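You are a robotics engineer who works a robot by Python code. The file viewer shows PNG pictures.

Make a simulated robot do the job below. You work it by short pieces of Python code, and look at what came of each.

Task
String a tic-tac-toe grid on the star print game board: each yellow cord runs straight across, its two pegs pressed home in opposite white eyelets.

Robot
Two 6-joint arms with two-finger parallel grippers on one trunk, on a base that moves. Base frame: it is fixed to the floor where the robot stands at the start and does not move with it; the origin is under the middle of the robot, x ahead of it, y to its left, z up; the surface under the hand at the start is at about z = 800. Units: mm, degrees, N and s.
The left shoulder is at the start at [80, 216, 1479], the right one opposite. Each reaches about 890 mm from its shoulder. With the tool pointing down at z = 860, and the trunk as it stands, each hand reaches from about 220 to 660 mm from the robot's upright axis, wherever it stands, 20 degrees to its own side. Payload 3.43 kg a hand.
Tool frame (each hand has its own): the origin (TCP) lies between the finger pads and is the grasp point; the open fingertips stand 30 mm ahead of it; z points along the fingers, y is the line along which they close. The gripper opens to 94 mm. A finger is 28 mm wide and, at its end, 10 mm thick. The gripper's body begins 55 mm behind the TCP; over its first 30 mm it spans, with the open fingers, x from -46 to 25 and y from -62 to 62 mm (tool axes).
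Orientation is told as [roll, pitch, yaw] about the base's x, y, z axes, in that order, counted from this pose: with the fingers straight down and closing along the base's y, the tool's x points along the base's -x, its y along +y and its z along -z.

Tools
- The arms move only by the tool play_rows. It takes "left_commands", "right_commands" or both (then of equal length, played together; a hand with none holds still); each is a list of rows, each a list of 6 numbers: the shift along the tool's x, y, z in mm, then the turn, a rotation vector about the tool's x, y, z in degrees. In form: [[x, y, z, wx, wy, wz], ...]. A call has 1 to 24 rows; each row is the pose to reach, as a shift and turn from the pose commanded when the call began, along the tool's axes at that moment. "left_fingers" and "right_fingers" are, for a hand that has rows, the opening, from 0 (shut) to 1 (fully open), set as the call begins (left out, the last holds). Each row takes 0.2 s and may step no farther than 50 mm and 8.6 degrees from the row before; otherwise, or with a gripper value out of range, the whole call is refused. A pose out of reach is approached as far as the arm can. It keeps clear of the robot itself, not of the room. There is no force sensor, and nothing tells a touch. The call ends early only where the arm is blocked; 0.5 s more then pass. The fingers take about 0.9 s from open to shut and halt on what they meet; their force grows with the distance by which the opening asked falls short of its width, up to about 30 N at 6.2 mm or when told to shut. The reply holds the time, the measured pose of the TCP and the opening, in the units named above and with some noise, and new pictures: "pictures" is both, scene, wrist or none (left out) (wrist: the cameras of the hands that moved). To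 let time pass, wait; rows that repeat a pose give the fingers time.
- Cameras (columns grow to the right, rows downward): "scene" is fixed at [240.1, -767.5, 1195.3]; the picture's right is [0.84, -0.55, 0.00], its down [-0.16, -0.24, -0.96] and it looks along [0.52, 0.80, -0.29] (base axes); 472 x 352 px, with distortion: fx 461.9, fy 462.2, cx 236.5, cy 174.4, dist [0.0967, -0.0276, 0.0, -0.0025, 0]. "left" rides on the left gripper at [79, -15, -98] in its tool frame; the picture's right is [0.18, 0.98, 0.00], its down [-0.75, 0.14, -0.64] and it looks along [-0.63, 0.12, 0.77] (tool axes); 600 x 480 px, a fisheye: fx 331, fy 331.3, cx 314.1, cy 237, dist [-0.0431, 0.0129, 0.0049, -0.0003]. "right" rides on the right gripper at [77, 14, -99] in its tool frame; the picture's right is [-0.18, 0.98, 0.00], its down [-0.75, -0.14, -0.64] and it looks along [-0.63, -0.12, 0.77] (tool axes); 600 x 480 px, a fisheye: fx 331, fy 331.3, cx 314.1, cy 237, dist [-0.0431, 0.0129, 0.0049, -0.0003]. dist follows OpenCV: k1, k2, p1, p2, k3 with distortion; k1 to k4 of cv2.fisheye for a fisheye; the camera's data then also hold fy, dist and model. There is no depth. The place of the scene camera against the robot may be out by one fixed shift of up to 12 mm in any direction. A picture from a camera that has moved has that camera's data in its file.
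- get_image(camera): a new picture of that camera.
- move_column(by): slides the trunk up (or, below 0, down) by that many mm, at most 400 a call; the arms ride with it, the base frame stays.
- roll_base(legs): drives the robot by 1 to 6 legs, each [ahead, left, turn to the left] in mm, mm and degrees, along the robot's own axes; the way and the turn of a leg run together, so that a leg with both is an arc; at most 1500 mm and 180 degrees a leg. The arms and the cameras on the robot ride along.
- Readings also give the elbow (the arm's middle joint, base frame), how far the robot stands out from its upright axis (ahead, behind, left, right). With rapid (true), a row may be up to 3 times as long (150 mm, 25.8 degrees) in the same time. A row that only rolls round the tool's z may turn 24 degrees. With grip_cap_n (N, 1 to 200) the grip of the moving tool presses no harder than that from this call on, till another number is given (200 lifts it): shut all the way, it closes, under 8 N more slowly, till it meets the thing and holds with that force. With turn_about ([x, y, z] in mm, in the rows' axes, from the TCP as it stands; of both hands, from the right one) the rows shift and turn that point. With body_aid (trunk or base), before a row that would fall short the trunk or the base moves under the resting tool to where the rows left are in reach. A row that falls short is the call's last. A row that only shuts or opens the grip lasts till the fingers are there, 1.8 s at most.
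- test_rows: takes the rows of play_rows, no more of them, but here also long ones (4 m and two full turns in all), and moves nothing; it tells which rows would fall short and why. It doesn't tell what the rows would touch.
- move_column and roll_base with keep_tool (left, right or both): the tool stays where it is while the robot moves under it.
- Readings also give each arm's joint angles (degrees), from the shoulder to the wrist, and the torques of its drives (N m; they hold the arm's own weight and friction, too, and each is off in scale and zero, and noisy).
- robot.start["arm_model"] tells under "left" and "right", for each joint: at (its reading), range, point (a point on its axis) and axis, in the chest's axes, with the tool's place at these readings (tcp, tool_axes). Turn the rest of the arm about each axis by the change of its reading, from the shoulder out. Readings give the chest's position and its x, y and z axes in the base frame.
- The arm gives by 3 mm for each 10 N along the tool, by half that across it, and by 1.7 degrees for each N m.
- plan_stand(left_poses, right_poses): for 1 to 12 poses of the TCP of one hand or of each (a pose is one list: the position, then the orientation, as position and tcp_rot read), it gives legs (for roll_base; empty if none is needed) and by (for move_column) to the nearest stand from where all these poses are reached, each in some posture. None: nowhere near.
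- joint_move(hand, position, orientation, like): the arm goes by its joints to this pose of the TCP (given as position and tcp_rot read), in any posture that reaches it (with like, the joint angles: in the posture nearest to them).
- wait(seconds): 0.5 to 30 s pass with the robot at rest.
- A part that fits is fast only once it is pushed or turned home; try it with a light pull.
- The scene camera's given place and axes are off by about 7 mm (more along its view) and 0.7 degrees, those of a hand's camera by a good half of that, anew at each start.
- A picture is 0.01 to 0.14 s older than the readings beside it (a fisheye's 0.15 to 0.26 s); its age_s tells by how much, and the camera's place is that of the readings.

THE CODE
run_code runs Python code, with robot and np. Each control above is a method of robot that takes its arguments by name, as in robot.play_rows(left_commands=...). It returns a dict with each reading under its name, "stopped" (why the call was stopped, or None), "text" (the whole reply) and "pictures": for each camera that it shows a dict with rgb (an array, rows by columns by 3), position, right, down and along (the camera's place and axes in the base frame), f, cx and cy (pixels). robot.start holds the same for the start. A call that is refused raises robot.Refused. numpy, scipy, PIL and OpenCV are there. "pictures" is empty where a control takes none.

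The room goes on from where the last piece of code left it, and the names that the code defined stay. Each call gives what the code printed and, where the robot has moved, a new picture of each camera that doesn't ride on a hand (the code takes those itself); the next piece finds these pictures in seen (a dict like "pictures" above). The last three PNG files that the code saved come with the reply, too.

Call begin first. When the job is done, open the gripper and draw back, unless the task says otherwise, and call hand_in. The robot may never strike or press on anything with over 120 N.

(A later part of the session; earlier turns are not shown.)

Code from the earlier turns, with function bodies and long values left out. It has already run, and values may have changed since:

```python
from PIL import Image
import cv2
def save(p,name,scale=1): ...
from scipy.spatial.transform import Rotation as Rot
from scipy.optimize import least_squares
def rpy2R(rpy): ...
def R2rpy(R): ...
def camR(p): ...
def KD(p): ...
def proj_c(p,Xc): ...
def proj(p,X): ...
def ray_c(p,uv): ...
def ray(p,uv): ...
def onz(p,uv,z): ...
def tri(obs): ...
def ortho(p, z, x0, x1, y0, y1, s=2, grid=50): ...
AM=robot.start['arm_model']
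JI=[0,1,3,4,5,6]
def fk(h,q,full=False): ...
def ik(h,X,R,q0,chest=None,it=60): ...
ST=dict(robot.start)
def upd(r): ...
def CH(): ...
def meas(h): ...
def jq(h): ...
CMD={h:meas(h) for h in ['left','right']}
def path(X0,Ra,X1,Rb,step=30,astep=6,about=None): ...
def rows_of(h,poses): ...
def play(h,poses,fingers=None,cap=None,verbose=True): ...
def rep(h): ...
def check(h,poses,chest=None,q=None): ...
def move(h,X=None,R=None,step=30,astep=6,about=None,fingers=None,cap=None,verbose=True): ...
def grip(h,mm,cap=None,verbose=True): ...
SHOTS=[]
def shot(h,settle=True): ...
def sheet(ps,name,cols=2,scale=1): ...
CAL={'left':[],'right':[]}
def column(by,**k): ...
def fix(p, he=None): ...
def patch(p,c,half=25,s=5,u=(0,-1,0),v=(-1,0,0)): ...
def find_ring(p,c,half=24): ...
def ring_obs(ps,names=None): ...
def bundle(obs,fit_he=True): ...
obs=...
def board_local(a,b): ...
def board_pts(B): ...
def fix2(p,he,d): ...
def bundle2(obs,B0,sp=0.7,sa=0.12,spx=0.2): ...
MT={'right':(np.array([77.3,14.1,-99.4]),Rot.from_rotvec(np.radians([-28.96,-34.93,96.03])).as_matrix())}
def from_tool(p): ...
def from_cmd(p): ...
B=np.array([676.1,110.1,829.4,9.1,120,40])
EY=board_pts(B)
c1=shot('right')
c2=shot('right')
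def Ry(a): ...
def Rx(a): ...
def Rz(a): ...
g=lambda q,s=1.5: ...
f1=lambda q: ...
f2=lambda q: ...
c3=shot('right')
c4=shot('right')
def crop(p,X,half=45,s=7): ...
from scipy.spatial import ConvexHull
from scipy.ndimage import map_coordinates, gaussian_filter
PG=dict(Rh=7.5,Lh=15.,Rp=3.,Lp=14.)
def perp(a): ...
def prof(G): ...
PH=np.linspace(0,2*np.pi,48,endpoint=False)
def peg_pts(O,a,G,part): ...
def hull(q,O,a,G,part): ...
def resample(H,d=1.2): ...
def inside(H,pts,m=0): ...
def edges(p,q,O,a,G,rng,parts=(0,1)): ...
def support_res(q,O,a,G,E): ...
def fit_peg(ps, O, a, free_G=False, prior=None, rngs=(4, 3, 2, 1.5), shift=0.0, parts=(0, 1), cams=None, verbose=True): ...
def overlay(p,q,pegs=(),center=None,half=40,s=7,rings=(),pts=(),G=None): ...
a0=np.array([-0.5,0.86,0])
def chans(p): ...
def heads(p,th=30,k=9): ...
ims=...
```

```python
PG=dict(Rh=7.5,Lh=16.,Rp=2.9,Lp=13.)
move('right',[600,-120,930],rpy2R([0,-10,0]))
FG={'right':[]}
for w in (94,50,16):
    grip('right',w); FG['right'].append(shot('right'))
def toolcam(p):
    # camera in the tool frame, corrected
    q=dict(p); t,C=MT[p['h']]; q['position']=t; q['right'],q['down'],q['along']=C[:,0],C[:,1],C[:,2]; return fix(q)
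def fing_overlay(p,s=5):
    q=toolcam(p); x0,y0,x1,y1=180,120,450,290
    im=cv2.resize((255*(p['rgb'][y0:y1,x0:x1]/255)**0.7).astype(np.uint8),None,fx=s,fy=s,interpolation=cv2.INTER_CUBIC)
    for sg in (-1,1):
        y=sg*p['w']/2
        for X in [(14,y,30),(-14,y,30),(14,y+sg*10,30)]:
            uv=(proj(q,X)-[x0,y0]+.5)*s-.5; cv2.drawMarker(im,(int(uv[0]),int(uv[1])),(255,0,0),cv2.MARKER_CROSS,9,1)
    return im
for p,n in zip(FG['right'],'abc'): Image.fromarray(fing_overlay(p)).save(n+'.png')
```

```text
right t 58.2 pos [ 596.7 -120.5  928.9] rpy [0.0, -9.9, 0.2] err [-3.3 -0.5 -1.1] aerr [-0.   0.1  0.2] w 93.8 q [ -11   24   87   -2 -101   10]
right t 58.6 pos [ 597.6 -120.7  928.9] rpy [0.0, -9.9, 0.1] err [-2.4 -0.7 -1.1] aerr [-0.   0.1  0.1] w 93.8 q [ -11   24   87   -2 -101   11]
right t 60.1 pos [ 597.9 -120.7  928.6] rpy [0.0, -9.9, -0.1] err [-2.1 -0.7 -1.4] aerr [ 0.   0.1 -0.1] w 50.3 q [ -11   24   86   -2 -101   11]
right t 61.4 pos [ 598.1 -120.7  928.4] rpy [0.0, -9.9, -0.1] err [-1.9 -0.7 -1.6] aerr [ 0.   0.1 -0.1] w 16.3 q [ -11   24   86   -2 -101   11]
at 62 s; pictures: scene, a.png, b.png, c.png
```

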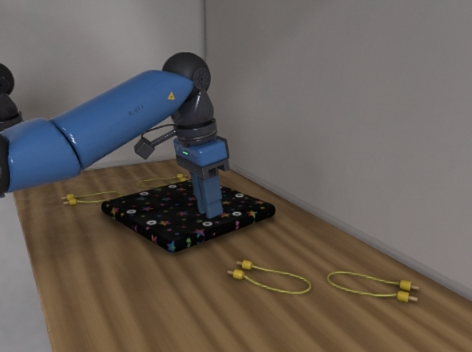

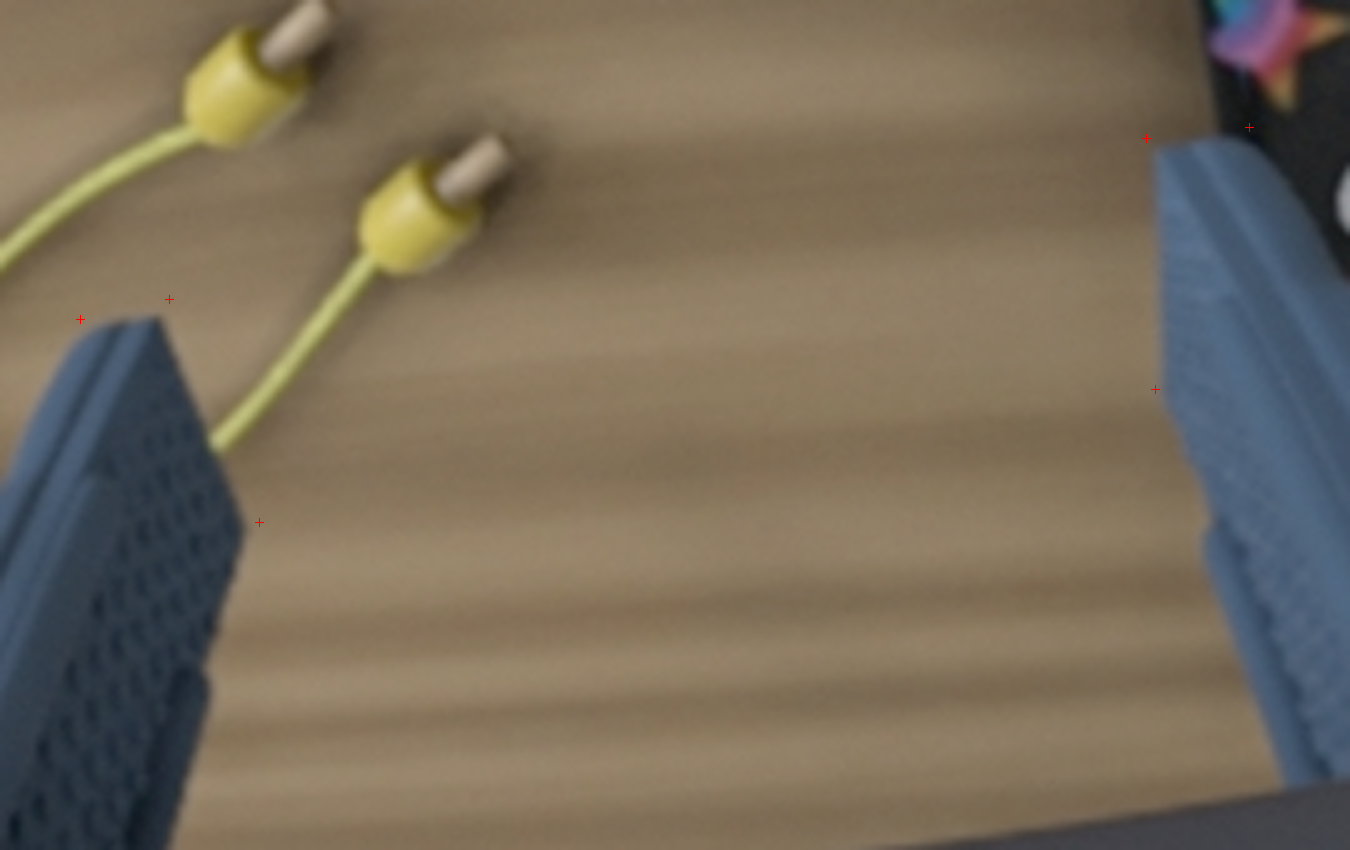

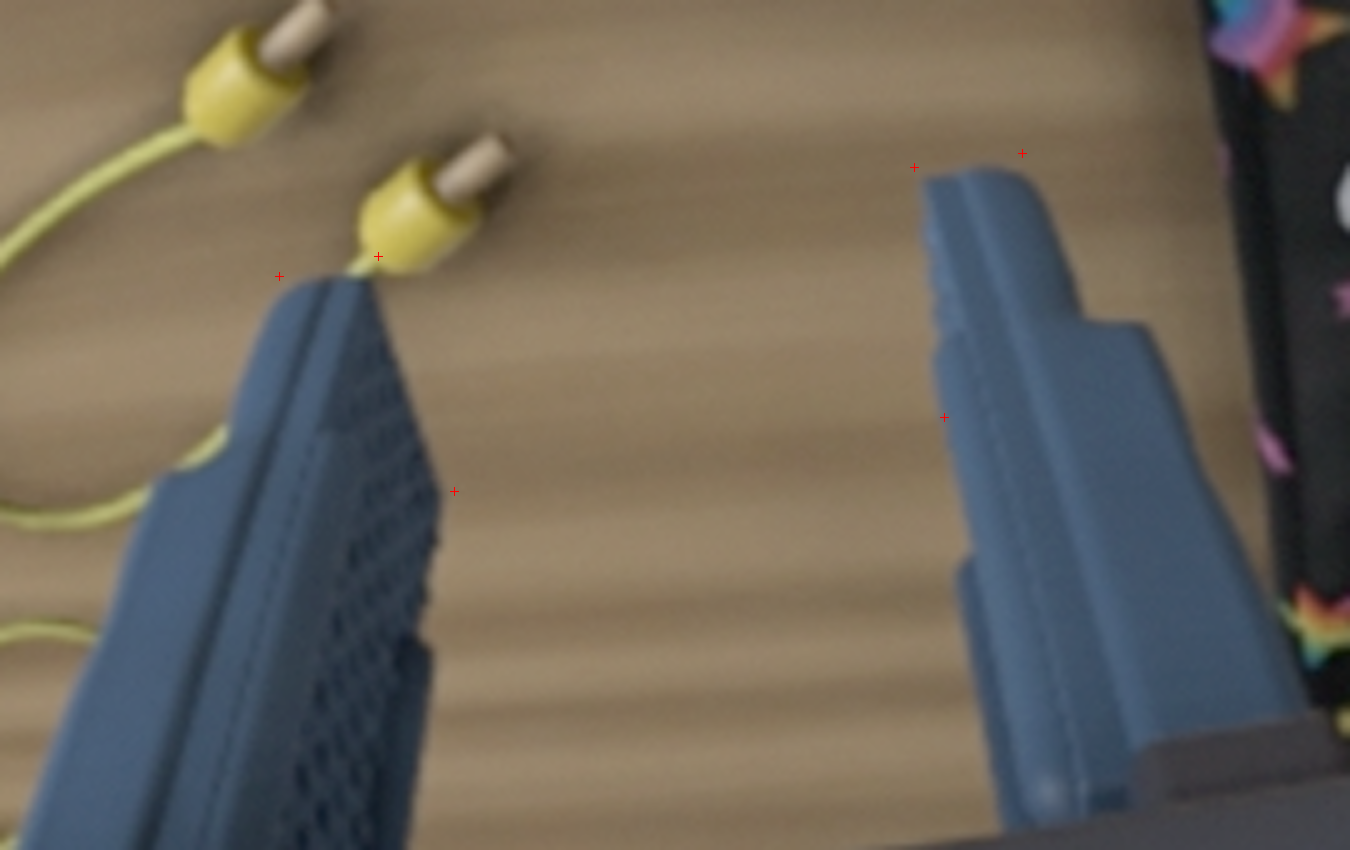

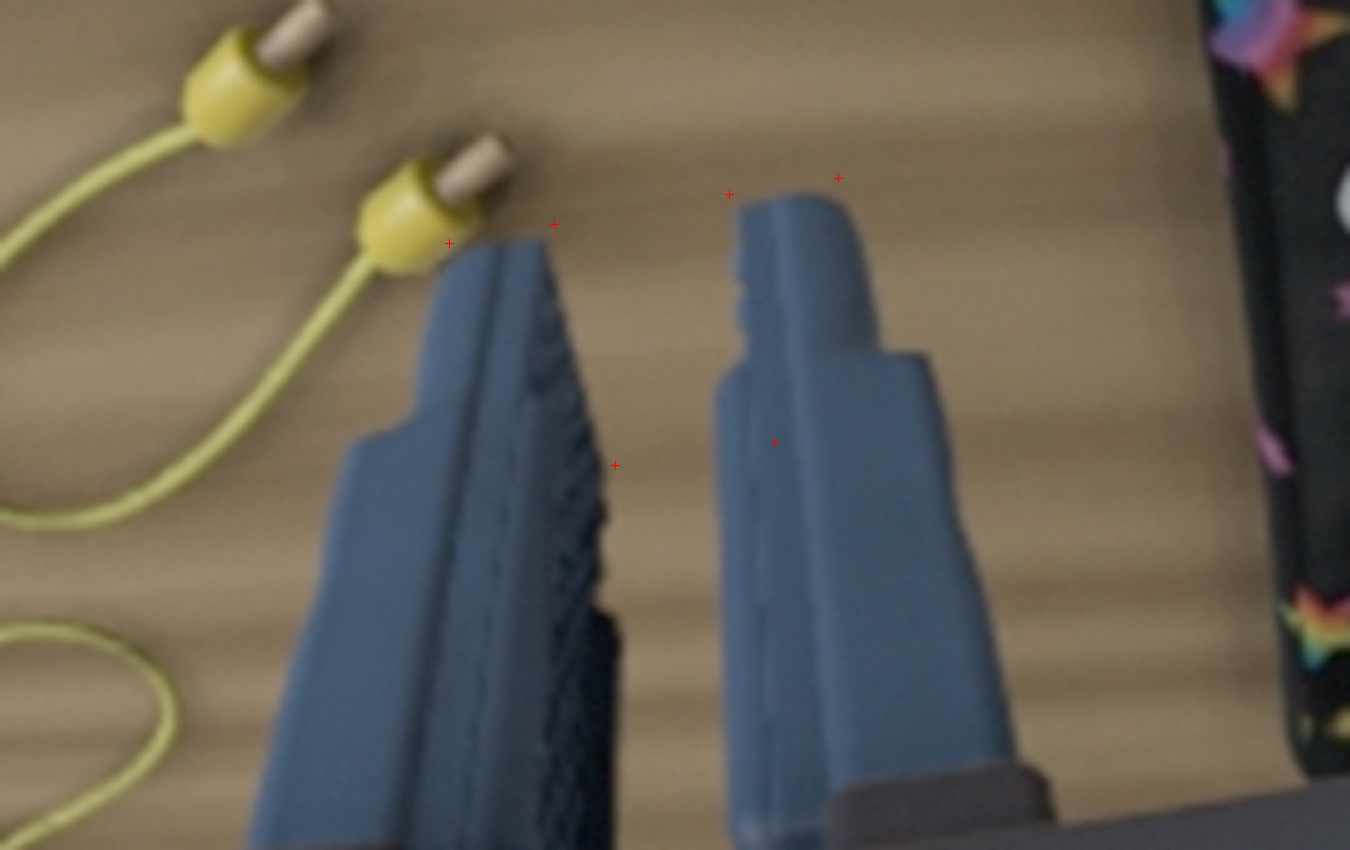

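```python
ob=[(0,-1,0,(158,318)),(0,-1,1,(246,530)),(0,1,0,(1155,152)),(0,1,1,(1166,400)),(1,-1,0,(370,277)),(1,-1,1,(442,495)),(1,1,0,(922,180)),(2,-1,0,(545,240)),(2,1,0,(738,207))]
def f(x):
    r=[]
    for i,sg,c,uv in ob:
        p=FG['right'][i]; X=[x[0]+(x[4] if c==0 else -x[4]),x[1]+sg*(p['w']/2+x[3]),x[2]]
        r.append(proj(toolcam(p),X)-((np.array(uv)+.5)/5-.5+[180,120]))
    return np.concatenate(r)
s=least_squares(f,[0,0,30,0,14]); print(s.x,f(s.x))
print(toolcam(FG['right'][0])['position'])
```

```text
[-0.12 -0.21 28.27  0.7  13.45] [ 0.12 -0.27  0.17  0.19  0.36  0.07 -0.45 -1.08 -0.37 -0.68  0.14  0.87  0.27  0.32 -0.01  0.17 -0.23  0.39]
[  81.08   15.83 -105.15]
at 62 s; pictures: none, as the robot has not moved
```

```python
pts=[(426,238),(428,280),(434,330),(445,370),(463,396),(485,408),(510,411),(535,404),(554,385),(562,355),(559,315),(548,280),(534,250),(517,221)]
zs=[807.5,803]+[801.5]*10+[803,807.5]
W=np.array([onz(fix(c1),g(q),z) for q,z in zip(pts,zs)])
print(W, np.linalg.norm(np.diff(W,axis=0),axis=1).sum())
```

```text
[[ 625.68 -196.01  807.5 ]
 [ 632.57 -217.22  803.  ]
 [ 643.   -243.04  801.5 ]
 [ 655.18 -264.81  801.5 ]
 [ 669.29 -278.83  801.5 ]
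 [ 683.09 -283.42  801.5 ]
 [ 696.47 -281.22  801.5 ]
 [ 706.95 -272.    801.5 ]
 [ 710.5  -256.21  801.5 ]
 [ 705.5  -236.83  801.5 ]
 [ 693.75 -215.9   801.5 ]
 [ 681.25 -200.73  801.5 ]
 [ 669.27 -188.72  803.  ]
 [ 656.64 -177.17  807.5 ]] 252.11469139332414
at 62 s; pictures: none, as the robot has not moved
```

```python
UP=np.array([0,0,1.]); TH=62.
def azv(az): return np.array([np.cos(np.radians(az)),np.sin(np.radians(az)),0])
def Rpeg(a,n,th=None):
    th=np.radians(TH if th is None else th); z=np.sin(th)*a-np.cos(th)*n; x=np.cos(th)*a+np.sin(th)*n
    return np.stack([x,np.cross(z,x),z],1)
C1=np.array([-14,0,29.5])
def pose_peg(O,a,n,s=-4.5,e=6.3,th=None):
    th=TH if th is None else th; R=Rpeg(a,n,th); c=np.array(O)+(s-e/np.tan(np.radians(th)))*a-e*n
    return c-R@C1,R
def Rvert(az): # camera side towards azimuth az
    x=azv(az); z=-UP; return np.stack([x,np.cross(z,x),z],1)
def margin(h,q):
    rg=np.array(AM[h]['range']); m=np.minimum(q-rg[:,0],rg[:,1]-q)[JI]; m[2]=min(m[2]-10,99); return m.min()
def ik_all(h,X,R,chest):
    out=[]
    for j5,j6 in [(0,-80),(70,-70),(-70,-70),(0,50),(120,-50),(-120,-50)]:
        for j7 in (-110,0,110):
            q,e=ik(h,X,R,[0,25,0,70,j5,j6,j7],chest,it=30)
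            if e<0.5 and not any(np.abs(q-o).max()<3 for o in out): out.append(q)
    return sorted(out,key=lambda q:-margin(h,q))
def chest_at(x,y,z,hd=0): return np.array([x,y,z],float),Rz(hd)
T={}
T['C1']=pose_peg([617,-181,807.5],azv(120),UP); T['C2']=pose_peg([647,-162,807.5],azv(120),UP)
T['D1']=pose_peg([808,-385,807.5],azv(-55),UP); T['D2']=pose_peg([838,-365,807.5],azv(-55),UP)
for k in ['R1','R2','L1','L2']:
    for az in (99,-81): T[f'{k}lean{az}']=pose_peg(EY[k]+[0,0,15],-UP,azv(az)); T[f'{k}vert{az}']=(EY[k]+[0,0,33],Rvert(az))
for ch in [(120,0,1300),(120,-60,1250)]:
    print(ch)
    for k,(X,R) in T.items():
        s=ik_all('right',X,R,chest_at(*ch)); print('  ',k,[(np.round(q[JI]).astype(int).tolist(),int(margin('right',q))) for q in s[:2]])
```

```text
(120, 0, 1300)
   C1 []
   C2 [([13, 45, 25, 45, -114, 49], 1), ([13, 45, 25, -135, 114, -131], 1)]
   D1 [([0, 23, 64, -59, -58, -105], 51), ([0, 23, 64, 121, 58, 75], 42)]
   D2 [([-2, 29, 53, 118, 58, 81], 41), ([-2, 29, 53, -62, -58, -99], 41)]
   R1lean99 [([-36, 32, 72, -27, -115, 107], 0), ([-36, 32, 72, 153, 115, -73], 0)]
   R1vert99 [([-24, 25, 86, 0, -111, 105], 4)]
   R1lean-81 [([-10, 22, 88, 29, -107, -79], 7), ([-10, 22, 88, -151, 107, 101], 7)]
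   R1vert-81 [([-24, 25, 86, 0, -111, -75], 4)]
   R2lean99 [([-32, 48, 43, -26, -101, 111], 13), ([-32, 48, 43, 154, 101, -69], 10)]
   R2vert99 [([-22, 39, 62, 0, -101, 103], 13)]
   R2lean-81 [([-10, 36, 65, 28, -99, -84], 15), ([-10, 36, 65, -152, 99, 96], 12)]
   R2vert-81 [([-22, 39, 62, 0, -101, -77], 13)]
   L1lean99 []
   L1vert99 [([-46, 46, 50, 0, -95, 127], 19)]
   L1lean-81 [([-37, 32, 71, 25, -90, -60], 25), ([-37, 32, 71, -155, 90, 120], 8)]
   L1vert-81 [([-46, 46, 50, 0, -95, -53], 19)]
   L2lean99 []
   L2vert99 []
   L2lean-81 [([-33, 49, 41, 26, -79, -68], 29), ([-33, 49, 41, -154, 79, 112], 9)]
   L2vert-81 []
(120, -60, 1250)
   C1 []
   C2 []
   D1 [([-7, 23, 73, -57, -69, -109], 46), ([-7, 23, 73, 123, 69, 71], 40)]
   D2 [([-9, 29, 63, -59, -68, -105], 46), ([-9, 29, 63, 121, 68, 75], 42)]
   R1lean99 []
   R1vert99 []
   R1lean-81 [([-17, 27, 90, 30, -110, -70], 5), ([-17, 27, 90, -150, 110, 110], 5)]
   R1vert-81 []
   R2lean99 [([-37, 59, 30, -25, -102, 115], 13), ([-37, 59, 30, 155, 102, -65], 9)]
   R2vert99 [([-27, 45, 59, 0, -105, 108], 10)]
   R2lean-81 [([-16, 40, 67, 28, -102, -76], 13), ([-16, 40, 67, -152, 102, 104], 12)]
   R2vert-81 [([-27, 45, 59, 0, -105, -72], 10)]
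   L1lean99 []
   L1vert99 [([-50, 60, 31, 0, -91, 131], 18)]
   L1lean-81 [([-41, 41, 65, 23, -90, -54], 24), ([-41, 41, 65, -157, 90, 126], 7)]
   L1vert-81 [([-50, 60, 31, 0, -91, -49], 18)]
   L2lean99 []
   L2vert99 []
   L2lean-81 [([-38, 61, 26, 25, -74, -66], 14), ([-38, 61, 26, -155, 74, 114], 9)]
   L2vert-81 []
at 62 s; pictures: none, as the robot has not moved
```

```python
TT={'right':{},'left':{}}
r_=TT['right']; l_=TT['left']
r_['C80']=pose_peg([630,-175,807.5],azv(70),UP); r_['Cv']=(np.array([630,-175,831.]),Rvert(120)); r_['D1']=T['D1']; r_['D2b']=pose_peg([790,-260,807.5],azv(-75),UP)
for k in ['R1','R2']: r_[k+'lean']=pose_peg(EY[k]+[0,0,15],-UP,azv(200)); r_[k+'v']=(EY[k]+[0,0,33],Rvert(-81))
for k in ['L1','L2']: r_[k+'lean']=pose_peg(EY[k]+[0,0,15],-UP,azv(165)); r_[k+'v']=(EY[k]+[0,0,33],Rvert(99)); l_[k+'v']=r_[k+'v']
l_['B']=pose_peg([785,358,807.5],azv(-5),UP); l_['Av']=(np.array([470,347,831.]),Rvert(180)); l_['A70']=pose_peg([520,370,807.5],azv(-50),UP)
for k in ['K1','K2','F1','F2']: l_[k+'lean']=pose_peg(EY[k]+[0,0,15],-UP,azv(170)); l_[k+'v']=(EY[k]+[0,0,33],Rvert(189))
for h in TT:
  for k,(X,R) in TT[h].items():
    o=[]
    for z in (1270,1330,1390,1450):
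        s=ik_all(h,X,R,chest_at(115,30,z)); o.append(int(margin(h,s[0])) if s else None); 
        if s: qq=np.round(s[0][JI]).astype(int).tolist()
    print(h,k,o,qq)
```

```text
right C80 [15, 20, 26, 26] [27, 20, 39, 63, -81, 59]
right Cv [None, 9, 19, 31] [-1, 14, 70, 0, -84, 61]
right D1 [56, 41, 12, None] [3, 35, 25, 101, 45, 106]
right D2b [30, None, None, None] [-13, 37, 46, -62, -85, -84]
right R1lean [21, 30, 39, 50] [-20, 3, 87, 0, -62, 1]
right R1v [None, 8, 18, 30] [-20, 24, 61, 0, -85, -79]
right R2lean [25, 35, 46, 56] [-18, 17, 69, 1, -58, -2]
right R2v [8, 18, 30, None] [-19, 39, 46, 0, -85, -80]
right L1lean [17, 26, 36, 25] [-55, 36, 37, -29, -66, 80]
right L1v [10, 21, 23, None] [-44, 45, 35, 0, -80, 125]
right L2lean [27, 32, None, None] [-49, 44, 45, -26, -77, 67]
right L2v [None, None, None, None] [-49, 44, 45, -26, -77, 67]
left L1v [None, 3, 13, 24] [-3, 11, 79, 0, -91, -78]
left L2v [None, 9, 19, 31] [-1, 26, 58, 0, -84, -80]
left B [28, 38, 51, 28] [19, 19, 40, -88, 21, -104]
left Av [None, 5, 16, 27] [20, -9, 97, 0, -88, -20]
left A70 [6, 11, 17, 23] [56, 5, 59, 58, -91, 60]
left K1lean [30, 40, 51, 38] [-15, 28, 51, -3, -51, 7]
left K1v [19, 14, None, None] [-14, 55, 26, 0, -81, 23]
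left K2lean [28, 37, 48, 48] [-7, 22, 60, 2, -55, -4]
left K2v [12, 23, 12, None] [-7, 50, 25, 0, -75, 16]
left F1lean [11, 18, 28, 39] [-34, -7, 98, -12, -65, 27]
left F1v [None, 2, 13, 24] [-28, 10, 81, 0, -91, 37]
left F2lean [3, 11, 21, 32] [-21, -15, 105, -6, -62, 13]
left F2v [None, 1, 11, 22] [-18, 3, 90, 0, -93, 27]
at 62 s; pictures: none, as the robot has not moved
```

```python
pre={h:meas(h) for h in CMD}; pre_xy=np.array(ST['robot x, y, heading'])
r=upd(robot.roll_base(legs=[[110,30,0]])); print(r['text'])
for h in CMD: print(h,meas(h)[0]-pre[h][0])
```

```text
t: 63.4
left_position: [486.5, 329.2, 897.8]
left_tcp_rot: [10.4, 6.7, -68.6]
left_width: 93.7
left_joint angles: [10.4, -11.6, 0.0, 125.1, -8.7, -104.1, -82.5]
left_joint torques: [0.14, 5.04, 0.13, 6.39, -0.1, 0.17, -0.07]
left_elbow: [159.3, 238.3, 1008.0]
right_position: [712.1, -90.6, 927.4]
right_tcp_rot: [-0.2, -9.7, 0.0]
right_width: 16.3
right_joint angles: [-11.2, 24.2, 0.0, 86.4, -1.9, -100.9, 10.6]
right_joint torques: [-0.51, 15.34, 1.02, 7.55, 0.29, 0.17, 0.33]
right_elbow: [369.3, -150.6, 1056.0]
trunk travel left (down, up): [-701.0, 139.0]
robot x, y, heading: [112.4, 27.8, -0.3]
stands out: [636.0, 387.0, 374.0, 337.0]
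chest position: [115.7, 31.4, 1368.9]
chest axes: [[1.0, -0.0016, -0.0033], [0.0016, 1.0, -0.0009], [0.0033, 0.0009, 1.0]]
left [114.9  28.6  -1.3]
right [114.   30.1  -1. ]
at 63 s; pictures: scene
```

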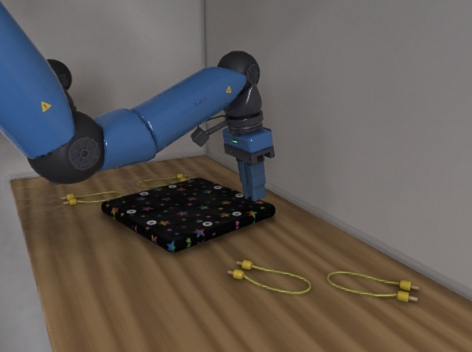

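```python
upd(robot.wait(seconds=2)); print(ST['chest position'],ST['chest axes'],ST['robot x, y, heading'])
for h in CMD: print(h,meas(h)[0]-pre[h][0],np.degrees(Rot.from_matrix(meas(h)[1]@pre[h][1].T).as_rotvec()))
sh=np.mean([meas(h)[0]-pre[h][0] for h in CMD],0); sh[2]=0
CMD['right']=(CMD['right'][0]+sh+[-0.7,0.2,-0.8],CMD['right'][1]); CMD['left']=(CMD['left'][0]+sh+[1.5,0.3,0.7],Rot.from_rotvec(np.radians([0.05,0.22,0])).as_matrix()@CMD['left'][1])
def shot(h,settle=True):
    if settle: upd(robot.wait(seconds=0.5))
    p=dict(robot.get_image(camera=h)['pictures'][h]); p['h']=h
    if h!='scene': p['tool']=meas(h); p['w']=ST[h+'_width']; p['cmd']=CMD[h]
    p['id']=len(SHOTS); SHOTS.append(p); return p
move('right',[700,-260,950],rpy2R([0,-15,0]),fingers=1)
move('left',[600,280,940],rpy2R([0,-10,-60]))
new=[]
for X,rpy in [([670,220,930],[0,0,-90]),([660,190,930],[0,-20,-70]),([670,130,920],[0,0,-30]),([680,110,930],[0,-15,10]),([700,130,900],[0,0,0]),([690,80,925],[0,0,50]),([680,70,920],[0,-5,95]),([700,130,900],[0,-28,-10])]:
    try:
        move('left',X,rpy2R(rpy)); new.append(shot('left'))
    except RuntimeError as e: print(X,rpy,e)
CAL['left']=new
sheet(new,'a.png',cols=4,scale=0.75)
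```

```text
[111.8, 29.7, 1370.0] [[1.0, -0.0015, -0.0002], [0.0015, 1.0, 0.0], [0.0002, 0.0, 1.0]] [108.2, 29.2, -0.2]
left [112.6  28.1   0.5] [ 0.09  0.04 -0.1 ]
right [111.9  28.5   0.4] [0.  0.1 0.1]
right t 67.2 pos [ 699.7 -262.   950.6] rpy [0.1, -14.7, 0.0] err [-0.3 -2.   0.6] aerr [0.1  0.3  0.03] w 93.4 q [   9   20   96    3 -102   -9]
left t 68.7 pos [599.8 280.3 939.1] rpy [-0.2, -10.2, -60.1] err [-0.2  0.3 -0.9] aerr [-0.27  0.07 -0.14] w 93.7 q [  10   10  109   11 -115  -65]
left t 70.4 pos [669.6 220.9 927.9] rpy [-0.5, -0.1, -89.9] err [-0.4  0.9 -2.1] aerr [-0.1  0.5  0.1] w 93.7 q [  -3   22   90    0 -112  -87]
left t 72.5 pos [659.7 191.4 930.3] rpy [-0.3, -19.9, -69.8] err [-0.3  1.4  0.3] aerr [-0.   0.3  0.1] w 93.7 q [   2   17   96   20 -106  -65]
left t 75.2 pos [670.  128.4 918. ] rpy [-0.1, -0.1, -30.0] err [ 0.  -1.6 -2. ] aerr [-0.14 -0.04 -0.  ] w 93.7 q [ -14   24   86    0 -109  -16]
left t 77.7 pos [680.5 110.9 928.2] rpy [-0.1, -14.9, 9.9] err [ 0.5  0.9 -1.8] aerr [-0.11  0.08 -0.13] w 93.7 q [-18  19  94  -7 -99  26]
left t 79.3 pos [698.9 129.5 898.8] rpy [0.0, 0.5, 0.0] err [-1.1 -0.5 -1.2] aerr [0.  0.5 0. ] w 93.7 q [ -13   28   75    0 -104   13]
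left t 82.2 pos [691.1  79.  924.4] rpy [0.3, 0.3, 49.7] err [ 1.1 -1.  -0.6] aerr [-0.04  0.42 -0.3 ] w 93.7 q [ -18   30   77    0 -107   68]
left t 84.6 pos [680.4  69.6 919. ] rpy [0.3, -5.3, 95.0] err [ 0.4 -0.4 -1. ] aerr [0.27 0.32 0.03] w 93.7 q [ -21   30   76   -5 -108  115]
left t 89.0 pos [700.7 128.7 897.9] rpy [-0.2, -27.7, -10.3] err [ 0.7 -1.3 -2.1] aerr [-0.12  0.33 -0.39] w 93.7 q [-13  12  95  -1 -79   3]
at 90 s; pictures: scene, a.png
```

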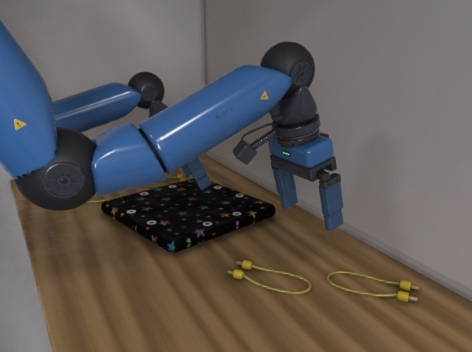

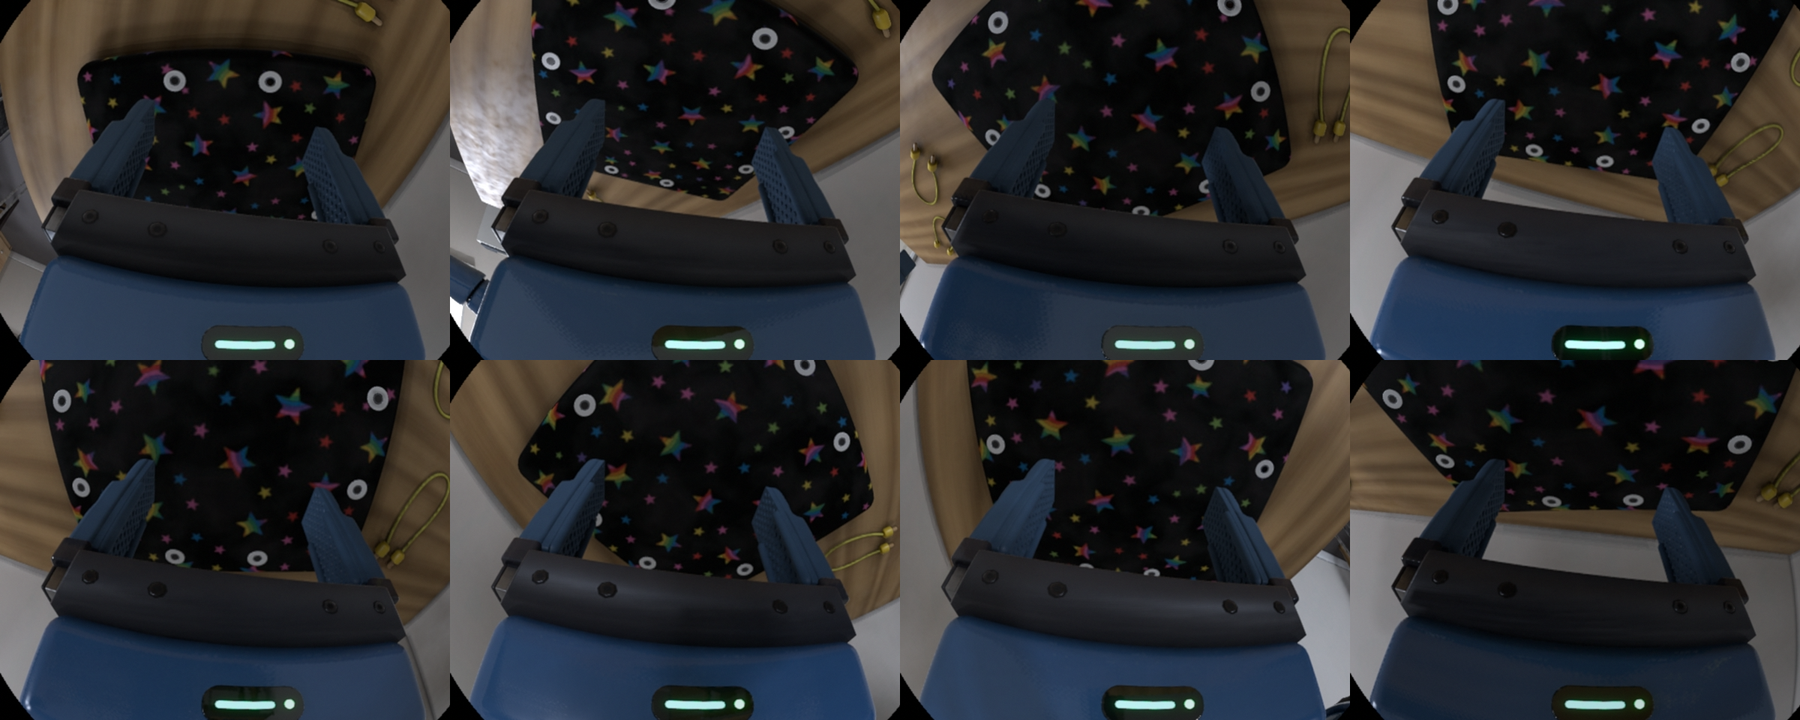

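```python
def mount(h):
    ps=[p for p in SHOTS if p['h']==h]
    t=np.mean([p['tool'][1].T@(p['position']-p['tool'][0]) for p in ps],0); C=Rot.from_matrix([p['tool'][1].T@camR(p) for p in ps]).mean()
    return t,C.as_matrix()
for h in ('left','right'): t,C=mount(h); print(h,t,np.degrees(Rot.from_matrix(C).as_rotvec()))
MT['left']=mount('left')
def tool_est(p):
    t,C=MT[p['h']]; Rg=camR(p)@C.T; Xg=p['position']-Rg@t
    return (Xg+p['tool'][0])/2,Rot.from_matrix([Rg,p['tool'][1]]).mean().as_matrix()
def blend(p):
    q=dict(p); q['tool']=tool_est(p); return from_tool(q)
for h,ps in CAL.items(): print(h,np.mean([tool_est(p)[0]-p['cmd'][0] for p in ps],0),np.mean([np.degrees(Rot.from_matrix(p['cmd'][1].T@tool_est(p)[1]).as_rotvec()) for p in ps],0))
for it in range(2):
    obsL=ring_obs([blend(p) for p in CAL['left']]); obsR=[(blend(o[0]),)+o[1:] for o in obs]
    Bn=bundle2(obsL+obsR,B,sp=0.55)
grip('left',16); FG['left']=[CAL['left'][-1],shot('left')]
sheet([fing_overlay(p,4) for p in FG['left']],'a.png',cols=1)
```

```text
left [ 79.67 -14.61 -97.98] [-33.24 -27.61  75.96]
right [ 76.88  14.06 -99.51] [-28.97 -34.91  96.02]
left [-0.34 -0.27 -1.15] [0.06 0.14 0.02]
right [-0.14  0.31 -0.65] [-0.01 -0.03  0.05]
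rms 0.07915350843692152 max 0.21797277697260142 board [675.89 110.39 828.76   9.14 119.89  39.94] [0.18 0.17 0.78 0.11 0.29 0.1 ]
left [1.42 7.86 5.53 0.11 0.03 0.18] [0.46 0.6  0.61 0.07 0.11 0.09]
right [ 0.87  0.41 -7.3  -0.13 -0.07 -0.14] [0.4  0.6  0.69 0.06 0.1  0.08]
0 [ 0.88  0.53  0.13  0.03 -0.08  0.01]
1 [ 0.31 -0.55 -0.81 -0.03  0.01 -0.1 ]
2 [-0.41  0.42  0.01  0.1   0.05 -0.  ]
3 [-0.81 -0.18  0.11  0.03  0.02  0.01]
4 [ 0.2   0.11  0.33 -0.03  0.    0.09]
5 [ 0.56  0.68  0.42  0.04 -0.04 -0.04]
6 [-0.66 -0.64 -0.86 -0.08  0.02  0.08]
7 [ 0.02 -0.26  0.3   0.    0.03 -0.02]
8 [-0.44  0.27  0.12  0.01  0.03 -0.06]
9 [-0.38  0.15  0.04  0.02  0.07  0.05]
19 [-0.13 -0.17  0.31 -0.01  0.01 -0.03]
20 [ 0.2  -0.3  -0.48 -0.   -0.09  0.09]
21 [-0.19  0.19 -0.1   0.02  0.01 -0.01]
22 [ 0.5   0.35  0.21  0.04 -0.02 -0.04]
23 [ 0.28 -0.34  0.59 -0.1   0.05  0.01]
24 [-0.35  0.09  0.2   0.   -0.02  0.06]
25 [ 0.37 -0.45 -0.14 -0.03 -0.04 -0.01]
26 [ 0.06  0.1  -0.37  0.03 -0.   -0.02]
rms 0.08078410291298281 max 0.21856303441310843 board [675.89 110.39 828.78   9.14 119.89  39.95] [0.18 0.17 0.78 0.11 0.29 0.1 ]
left [1.45 7.86 5.5  0.1  0.02 0.17] [0.45 0.6  0.61 0.06 0.11 0.09]
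right [ 0.87  0.42 -7.31 -0.13 -0.06 -0.14] [0.4  0.6  0.68 0.06 0.1  0.08]
0 [ 0.88  0.53  0.13  0.03 -0.08  0.01]
1 [ 0.31 -0.55 -0.81 -0.03  0.01 -0.1 ]
2 [-0.4   0.42  0.01  0.1   0.05 -0.  ]
3 [-0.81 -0.19  0.11  0.03  0.02  0.01]
4 [ 0.2   0.11  0.33 -0.02  0.    0.09]
5 [ 0.56  0.67  0.42  0.04 -0.04 -0.04]
6 [-0.66 -0.64 -0.85 -0.08  0.02  0.08]
7 [ 0.02 -0.26  0.29  0.    0.03 -0.02]
8 [-0.44  0.27  0.12  0.01  0.03 -0.06]
9 [-0.38  0.15  0.05  0.02  0.07  0.05]
19 [-0.13 -0.17  0.29 -0.01  0.01 -0.03]
20 [ 0.19 -0.32 -0.48  0.01 -0.09  0.09]
21 [-0.19  0.18 -0.1   0.02  0.01 -0.02]
22 [ 0.5   0.34  0.21  0.04 -0.02 -0.04]
23 [ 0.29 -0.36  0.58 -0.1   0.05  0.01]
24 [-0.34  0.08  0.21  0.   -0.01  0.06]
25 [ 0.37 -0.46 -0.14 -0.03 -0.04 -0.01]
26 [ 0.04  0.18 -0.35  0.02 -0.02 -0.02]
left t 90.8 pos [699.9 128.8 898.2] rpy [-0.3, -27.7, -10.0] err [-0.1 -1.2 -1.8] aerr [-0.21  0.34 -0.14] w 16.3 q [-13  12  95  -1 -79   3]
at 91 s; pictures: scene, a.png
```

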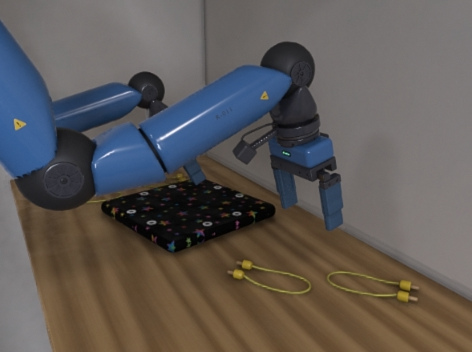

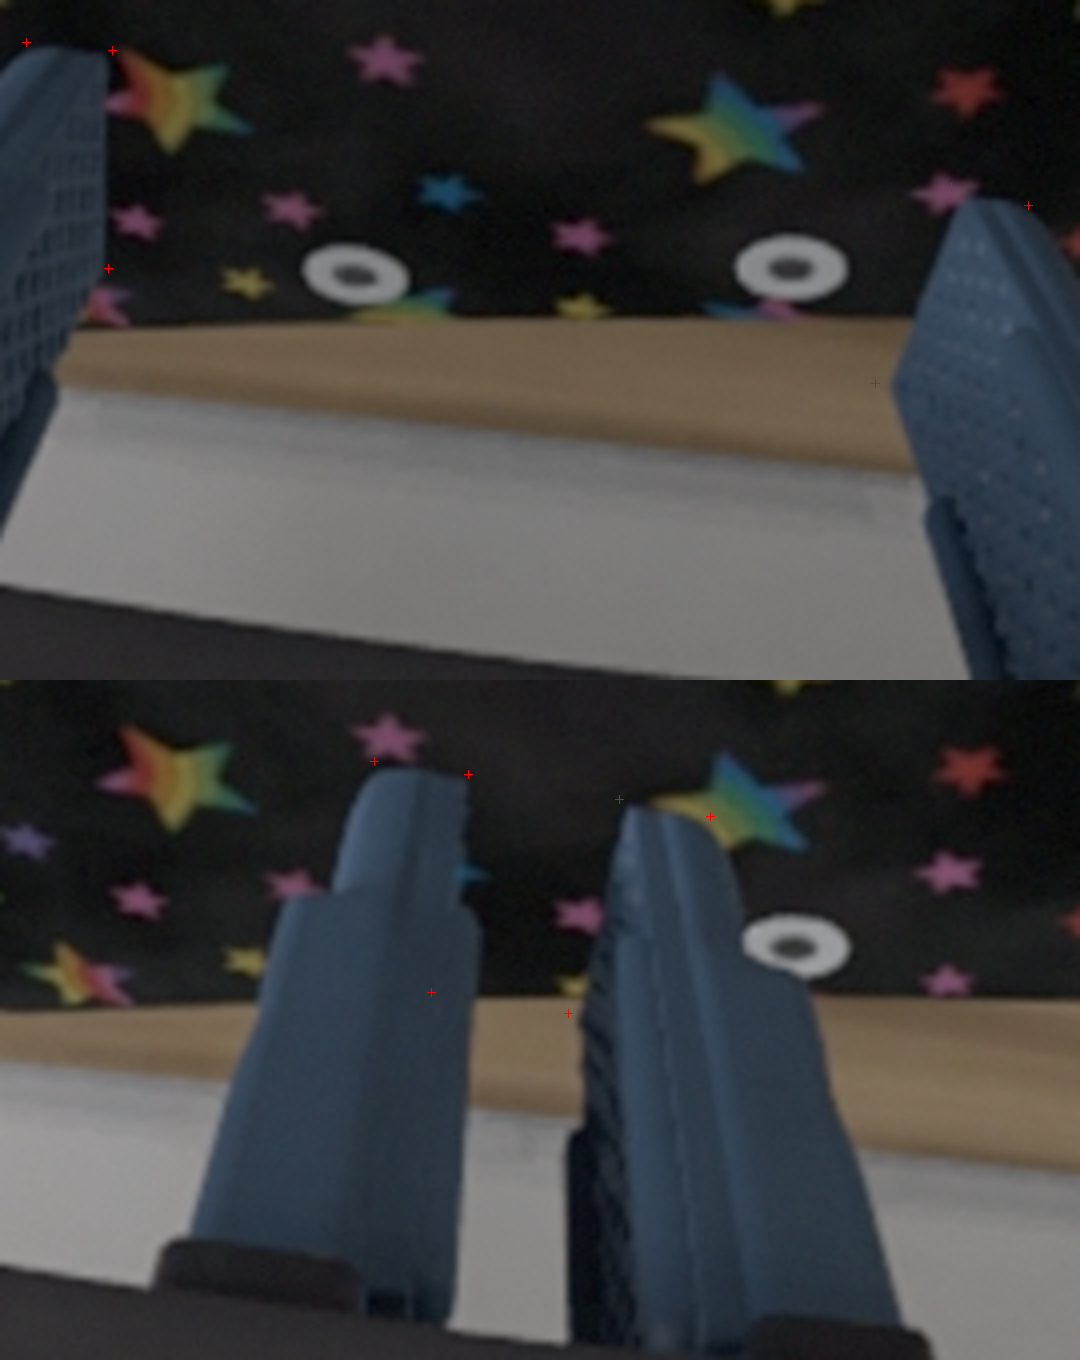

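```python
B=np.array([675.9,110.4,828.9,9.14,120,40]); EY=board_pts(B)
CMD['left']=(CMD['left'][0]+[-0.3,-0.3,-1.1],CMD['left'][1]@Rot.from_rotvec(np.radians([0.06,0.14,0])).as_matrix())
def cam(p): return fix(blend(p))
def body_pts(h,X,R,q):
    sy=14 if h=='right' else -15
    loc=[(x,y,z,0) for x in (-46,25) for y in (-62,62) for z in (-55,-105)]+[(80,sy,-102,28),(0,0,-140,45),(0,0,-205,60)]
    pts=[(X+R@np.array(l[:3],float),l[3]) for l in loc]
    cp,cR=CH(); _,_,jp,_=fk(h,q,True); el=cp+cR@jp[2]; wr=cp+cR@jp[4]
    pts+=[(el,85),((el+wr)/2,65)]
    return pts
def clear(h,X,R,q):
    out={'table':1e3,'board':1e3,'wall':1e3,'side':1e3}
    for p,r in body_pts(h,X,R,q):
        if p[0]>320-r: out['table']=min(out['table'],p[2]-r-800)
        l=Rz(-B[3])@(p-B[:3]); d=np.r_[np.maximum(np.abs(l[:2])-145,0),max(l[2],0)]; out['board']=min(out['board'],np.linalg.norm(d)-r)
        out['wall']=min(out['wall'],(922+0.088*p[1]-p[0])-r); out['side']=min(out['side'],(625-0.088*p[0]-p[1])-r)
    return out
def check2(h,poses):
    q=jq(h); worst=0; mg=99; cl={}; jump=0
    for X,R in poses:
        q1,e=ik(h,X,R,q); jump=max(jump,np.abs(q1-q).max()); q=q1; worst=max(worst,e); mg=min(mg,margin(h,q))
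        for k,v in clear(h,X,R,q).items(): cl[k]=min(cl.get(k,1e3),round(float(v)))
    return dict(q=np.round(q[JI]).astype(int).tolist(),err=round(worst,1),margin=round(float(mg),1),jump=round(float(jump)),**cl)
def multi(h,way,step=30,astep=6,about=None):
    ps=[]; cur=CMD[h]
    for X,R in way: ps+=path(*cur,np.array(X,float),R,step,astep,about); cur=ps[-1]
    return ps
def go(h,way,step=30,astep=6,about=None,fingers=None,cap=None,dry=False,minc=8,verbose=True):
    ps=multi(h,way,step,astep,about); c=check2(h,ps)
    ok=c['err']<1 and c['jump']<35 and min(c['table'],c['board'])>=minc and min(c['wall'],c['side'])>=15
    if dry or not ok: print(h,c)
    if dry: return ok
    if not ok: raise RuntimeError('path refused by own check')
    return play(h,ps,fingers,cap,verbose)
go('left',[([620,330,960],rpy2R([0,-30,-20]))],fingers=1)
X,R=pose_peg([808,-385,807.5],azv(-55),UP)
way=[([740,-320,920],rpy2R([0,-15,0])@Rot.from_euler('z',-90,degrees=True).as_matrix()),(X+[-10,15,50],R)]
if go('right',way,dry=True):
    go('right',way,fingers=60/94); d1=shot('right'); save(d1,'a.png',2)
```

```text
left t 93.5 pos [620.1 329.9 959.3] rpy [-0.2, -30.2, -19.8] err [ 0.1 -0.1 -0.7] aerr [-0.23 -0.13  0.1 ] w 93.9 q [ 20   4 116  19 -96 -34]
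right {'q': [1, 23, 59, -61, -55, -102], 'err': 0.0, 'margin': 14.3, 'jump': 7, 'table': 63, 'board': 157, 'wall': 85, 'side': 699}
right t 99.8 pos [ 780.9 -347.6  878. ] rpy [0.5, 62.2, 125.2] err [-1.43  0.02  0.59] aerr [-0.3   0.08 -0.24] w 60.4 q [   1   23   60  -61  -55 -102]
at 100 s; pictures: scene, a.png
```

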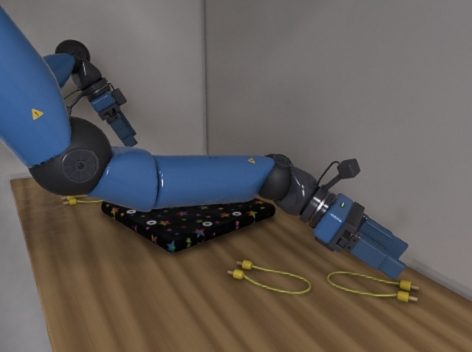

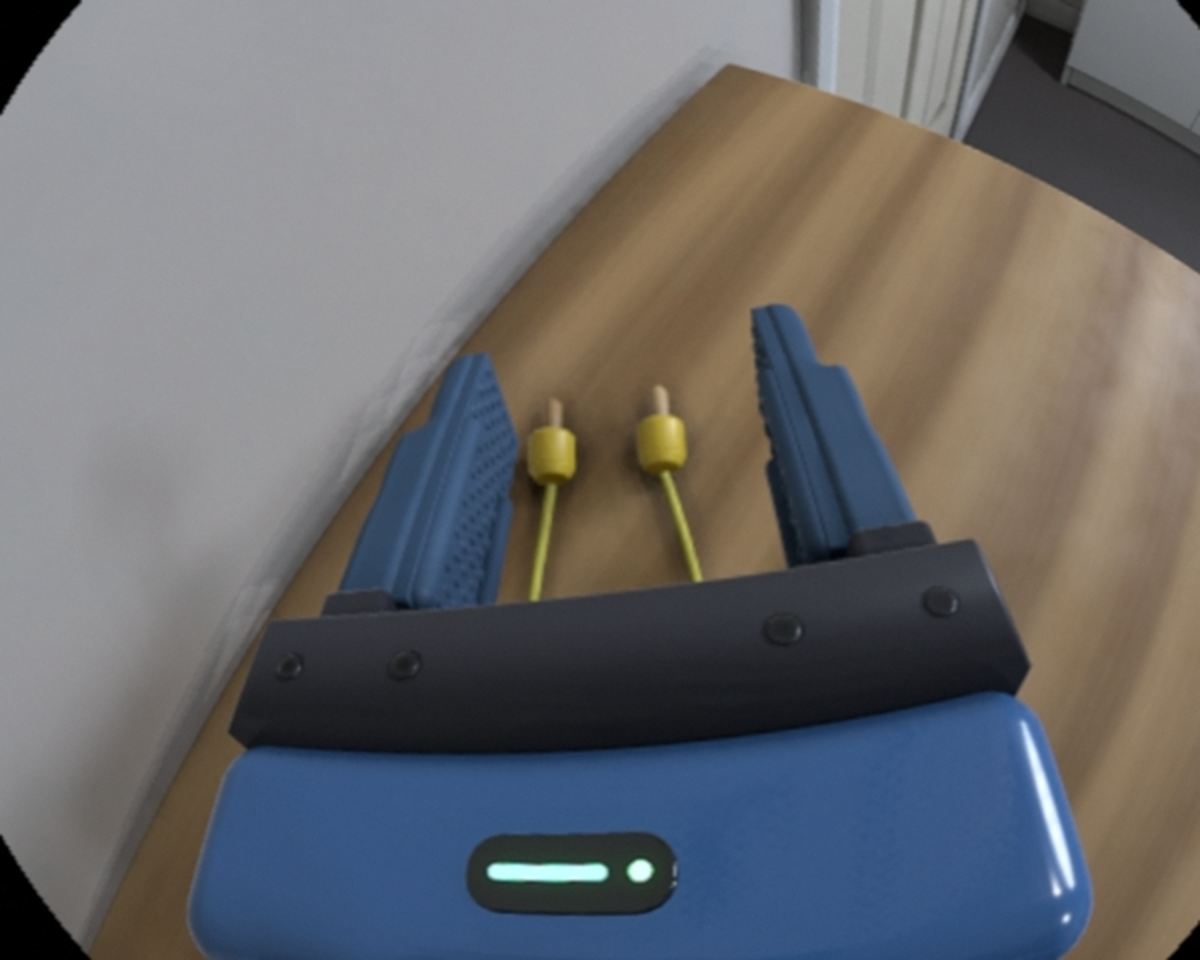

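```python
def lying(p,near,az,z=807.5,parts=(0,1),k=11,snap=True):
    q=cam(p); a=azv(az); C=np.array([near[0],near[1],z],float)
    if snap:
        uv=min(heads(p,k=k),key=lambda h:np.linalg.norm(h[0]-proj(q,C)))[0]; C=onz(q,uv,z)
    pr=lambda o,aa:[(o[2]-z)*30,aa[2]*600]
    O,a,_,_=fit_peg([p],C+8*a,a,prior=pr,cams=[q],parts=parts,rngs=(3,2.5,2,1.5),verbose=False)
    az=np.degrees(np.arctan2(a[1],a[0])); print('lying O',O,'az %.1f'%az); return O,azv(az),az
Oa,aa,_=lying(d1,[805,-380],-55); Ob,ab,_=lying(d1,[835,-360],-55)
Image.fromarray(overlay(d1,cam(d1),[(Oa,aa),(Ob,ab)],center=(Oa+Ob)/2,half=55,s=8)).save('a.png')
print([onz(cam(d1),g(q,2),800) for q in [(727,65),(560,240),(420,410),(95,945)]])
```

```text
lying O [ 801.07 -382.59  807.5 ] az -55.6
lying O [ 831.38 -363.14  807.5 ] az -55.4
[array([ 872.57, -588.16,  800.  ]), array([ 882.25, -442.41,  800.  ]), array([ 889.07, -351.71,  800.  ]), array([915.27, -40.11, 800.  ])]
at 100 s; pictures: a.png
```

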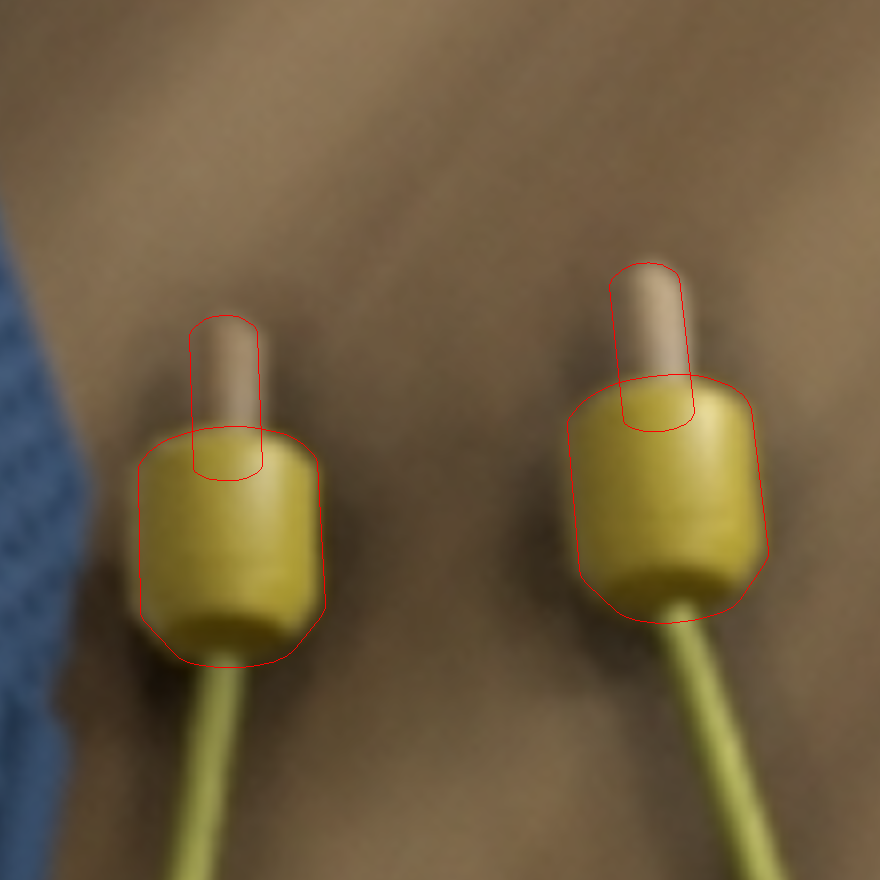

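```python
X,R=pose_peg(Oa,aa,UP)
go('right',[(X+[0,0,35],R),(X+[0,0,12],R)],step=10,fingers=27/94); d2=shot('right')
Oa2,aa2,_=lying(d2,Oa-8*aa,-55.5)
O3,a3,_,qs=fit_peg([d1,d2],Oa2,aa2,cams=[cam(d1),cam(d2)],prior=lambda o,aa:[aa[2]*600],rngs=(2,1.5))
Image.fromarray(overlay(d2,cam(d2),[(Oa2,aa2)],half=70,s=6)).save('a.png')
```

```text
right t 101.6 pos [ 782.5 -359.1  838.5] rpy [0.3, 62.3, 124.5] err [-3.15  0.93 -0.91] aerr [-0.33 -0.05 -0.13] w 27.2 q [  3  27  46 -68 -50 -91]
lying O [ 801.42 -383.19  807.5 ] az -56.6
peg O [ 803.03 -384.89  802.78] a [0.54, -0.842, -0.0] n [70, 98] rms 0.45
at 102 s; pictures: scene, a.png
```

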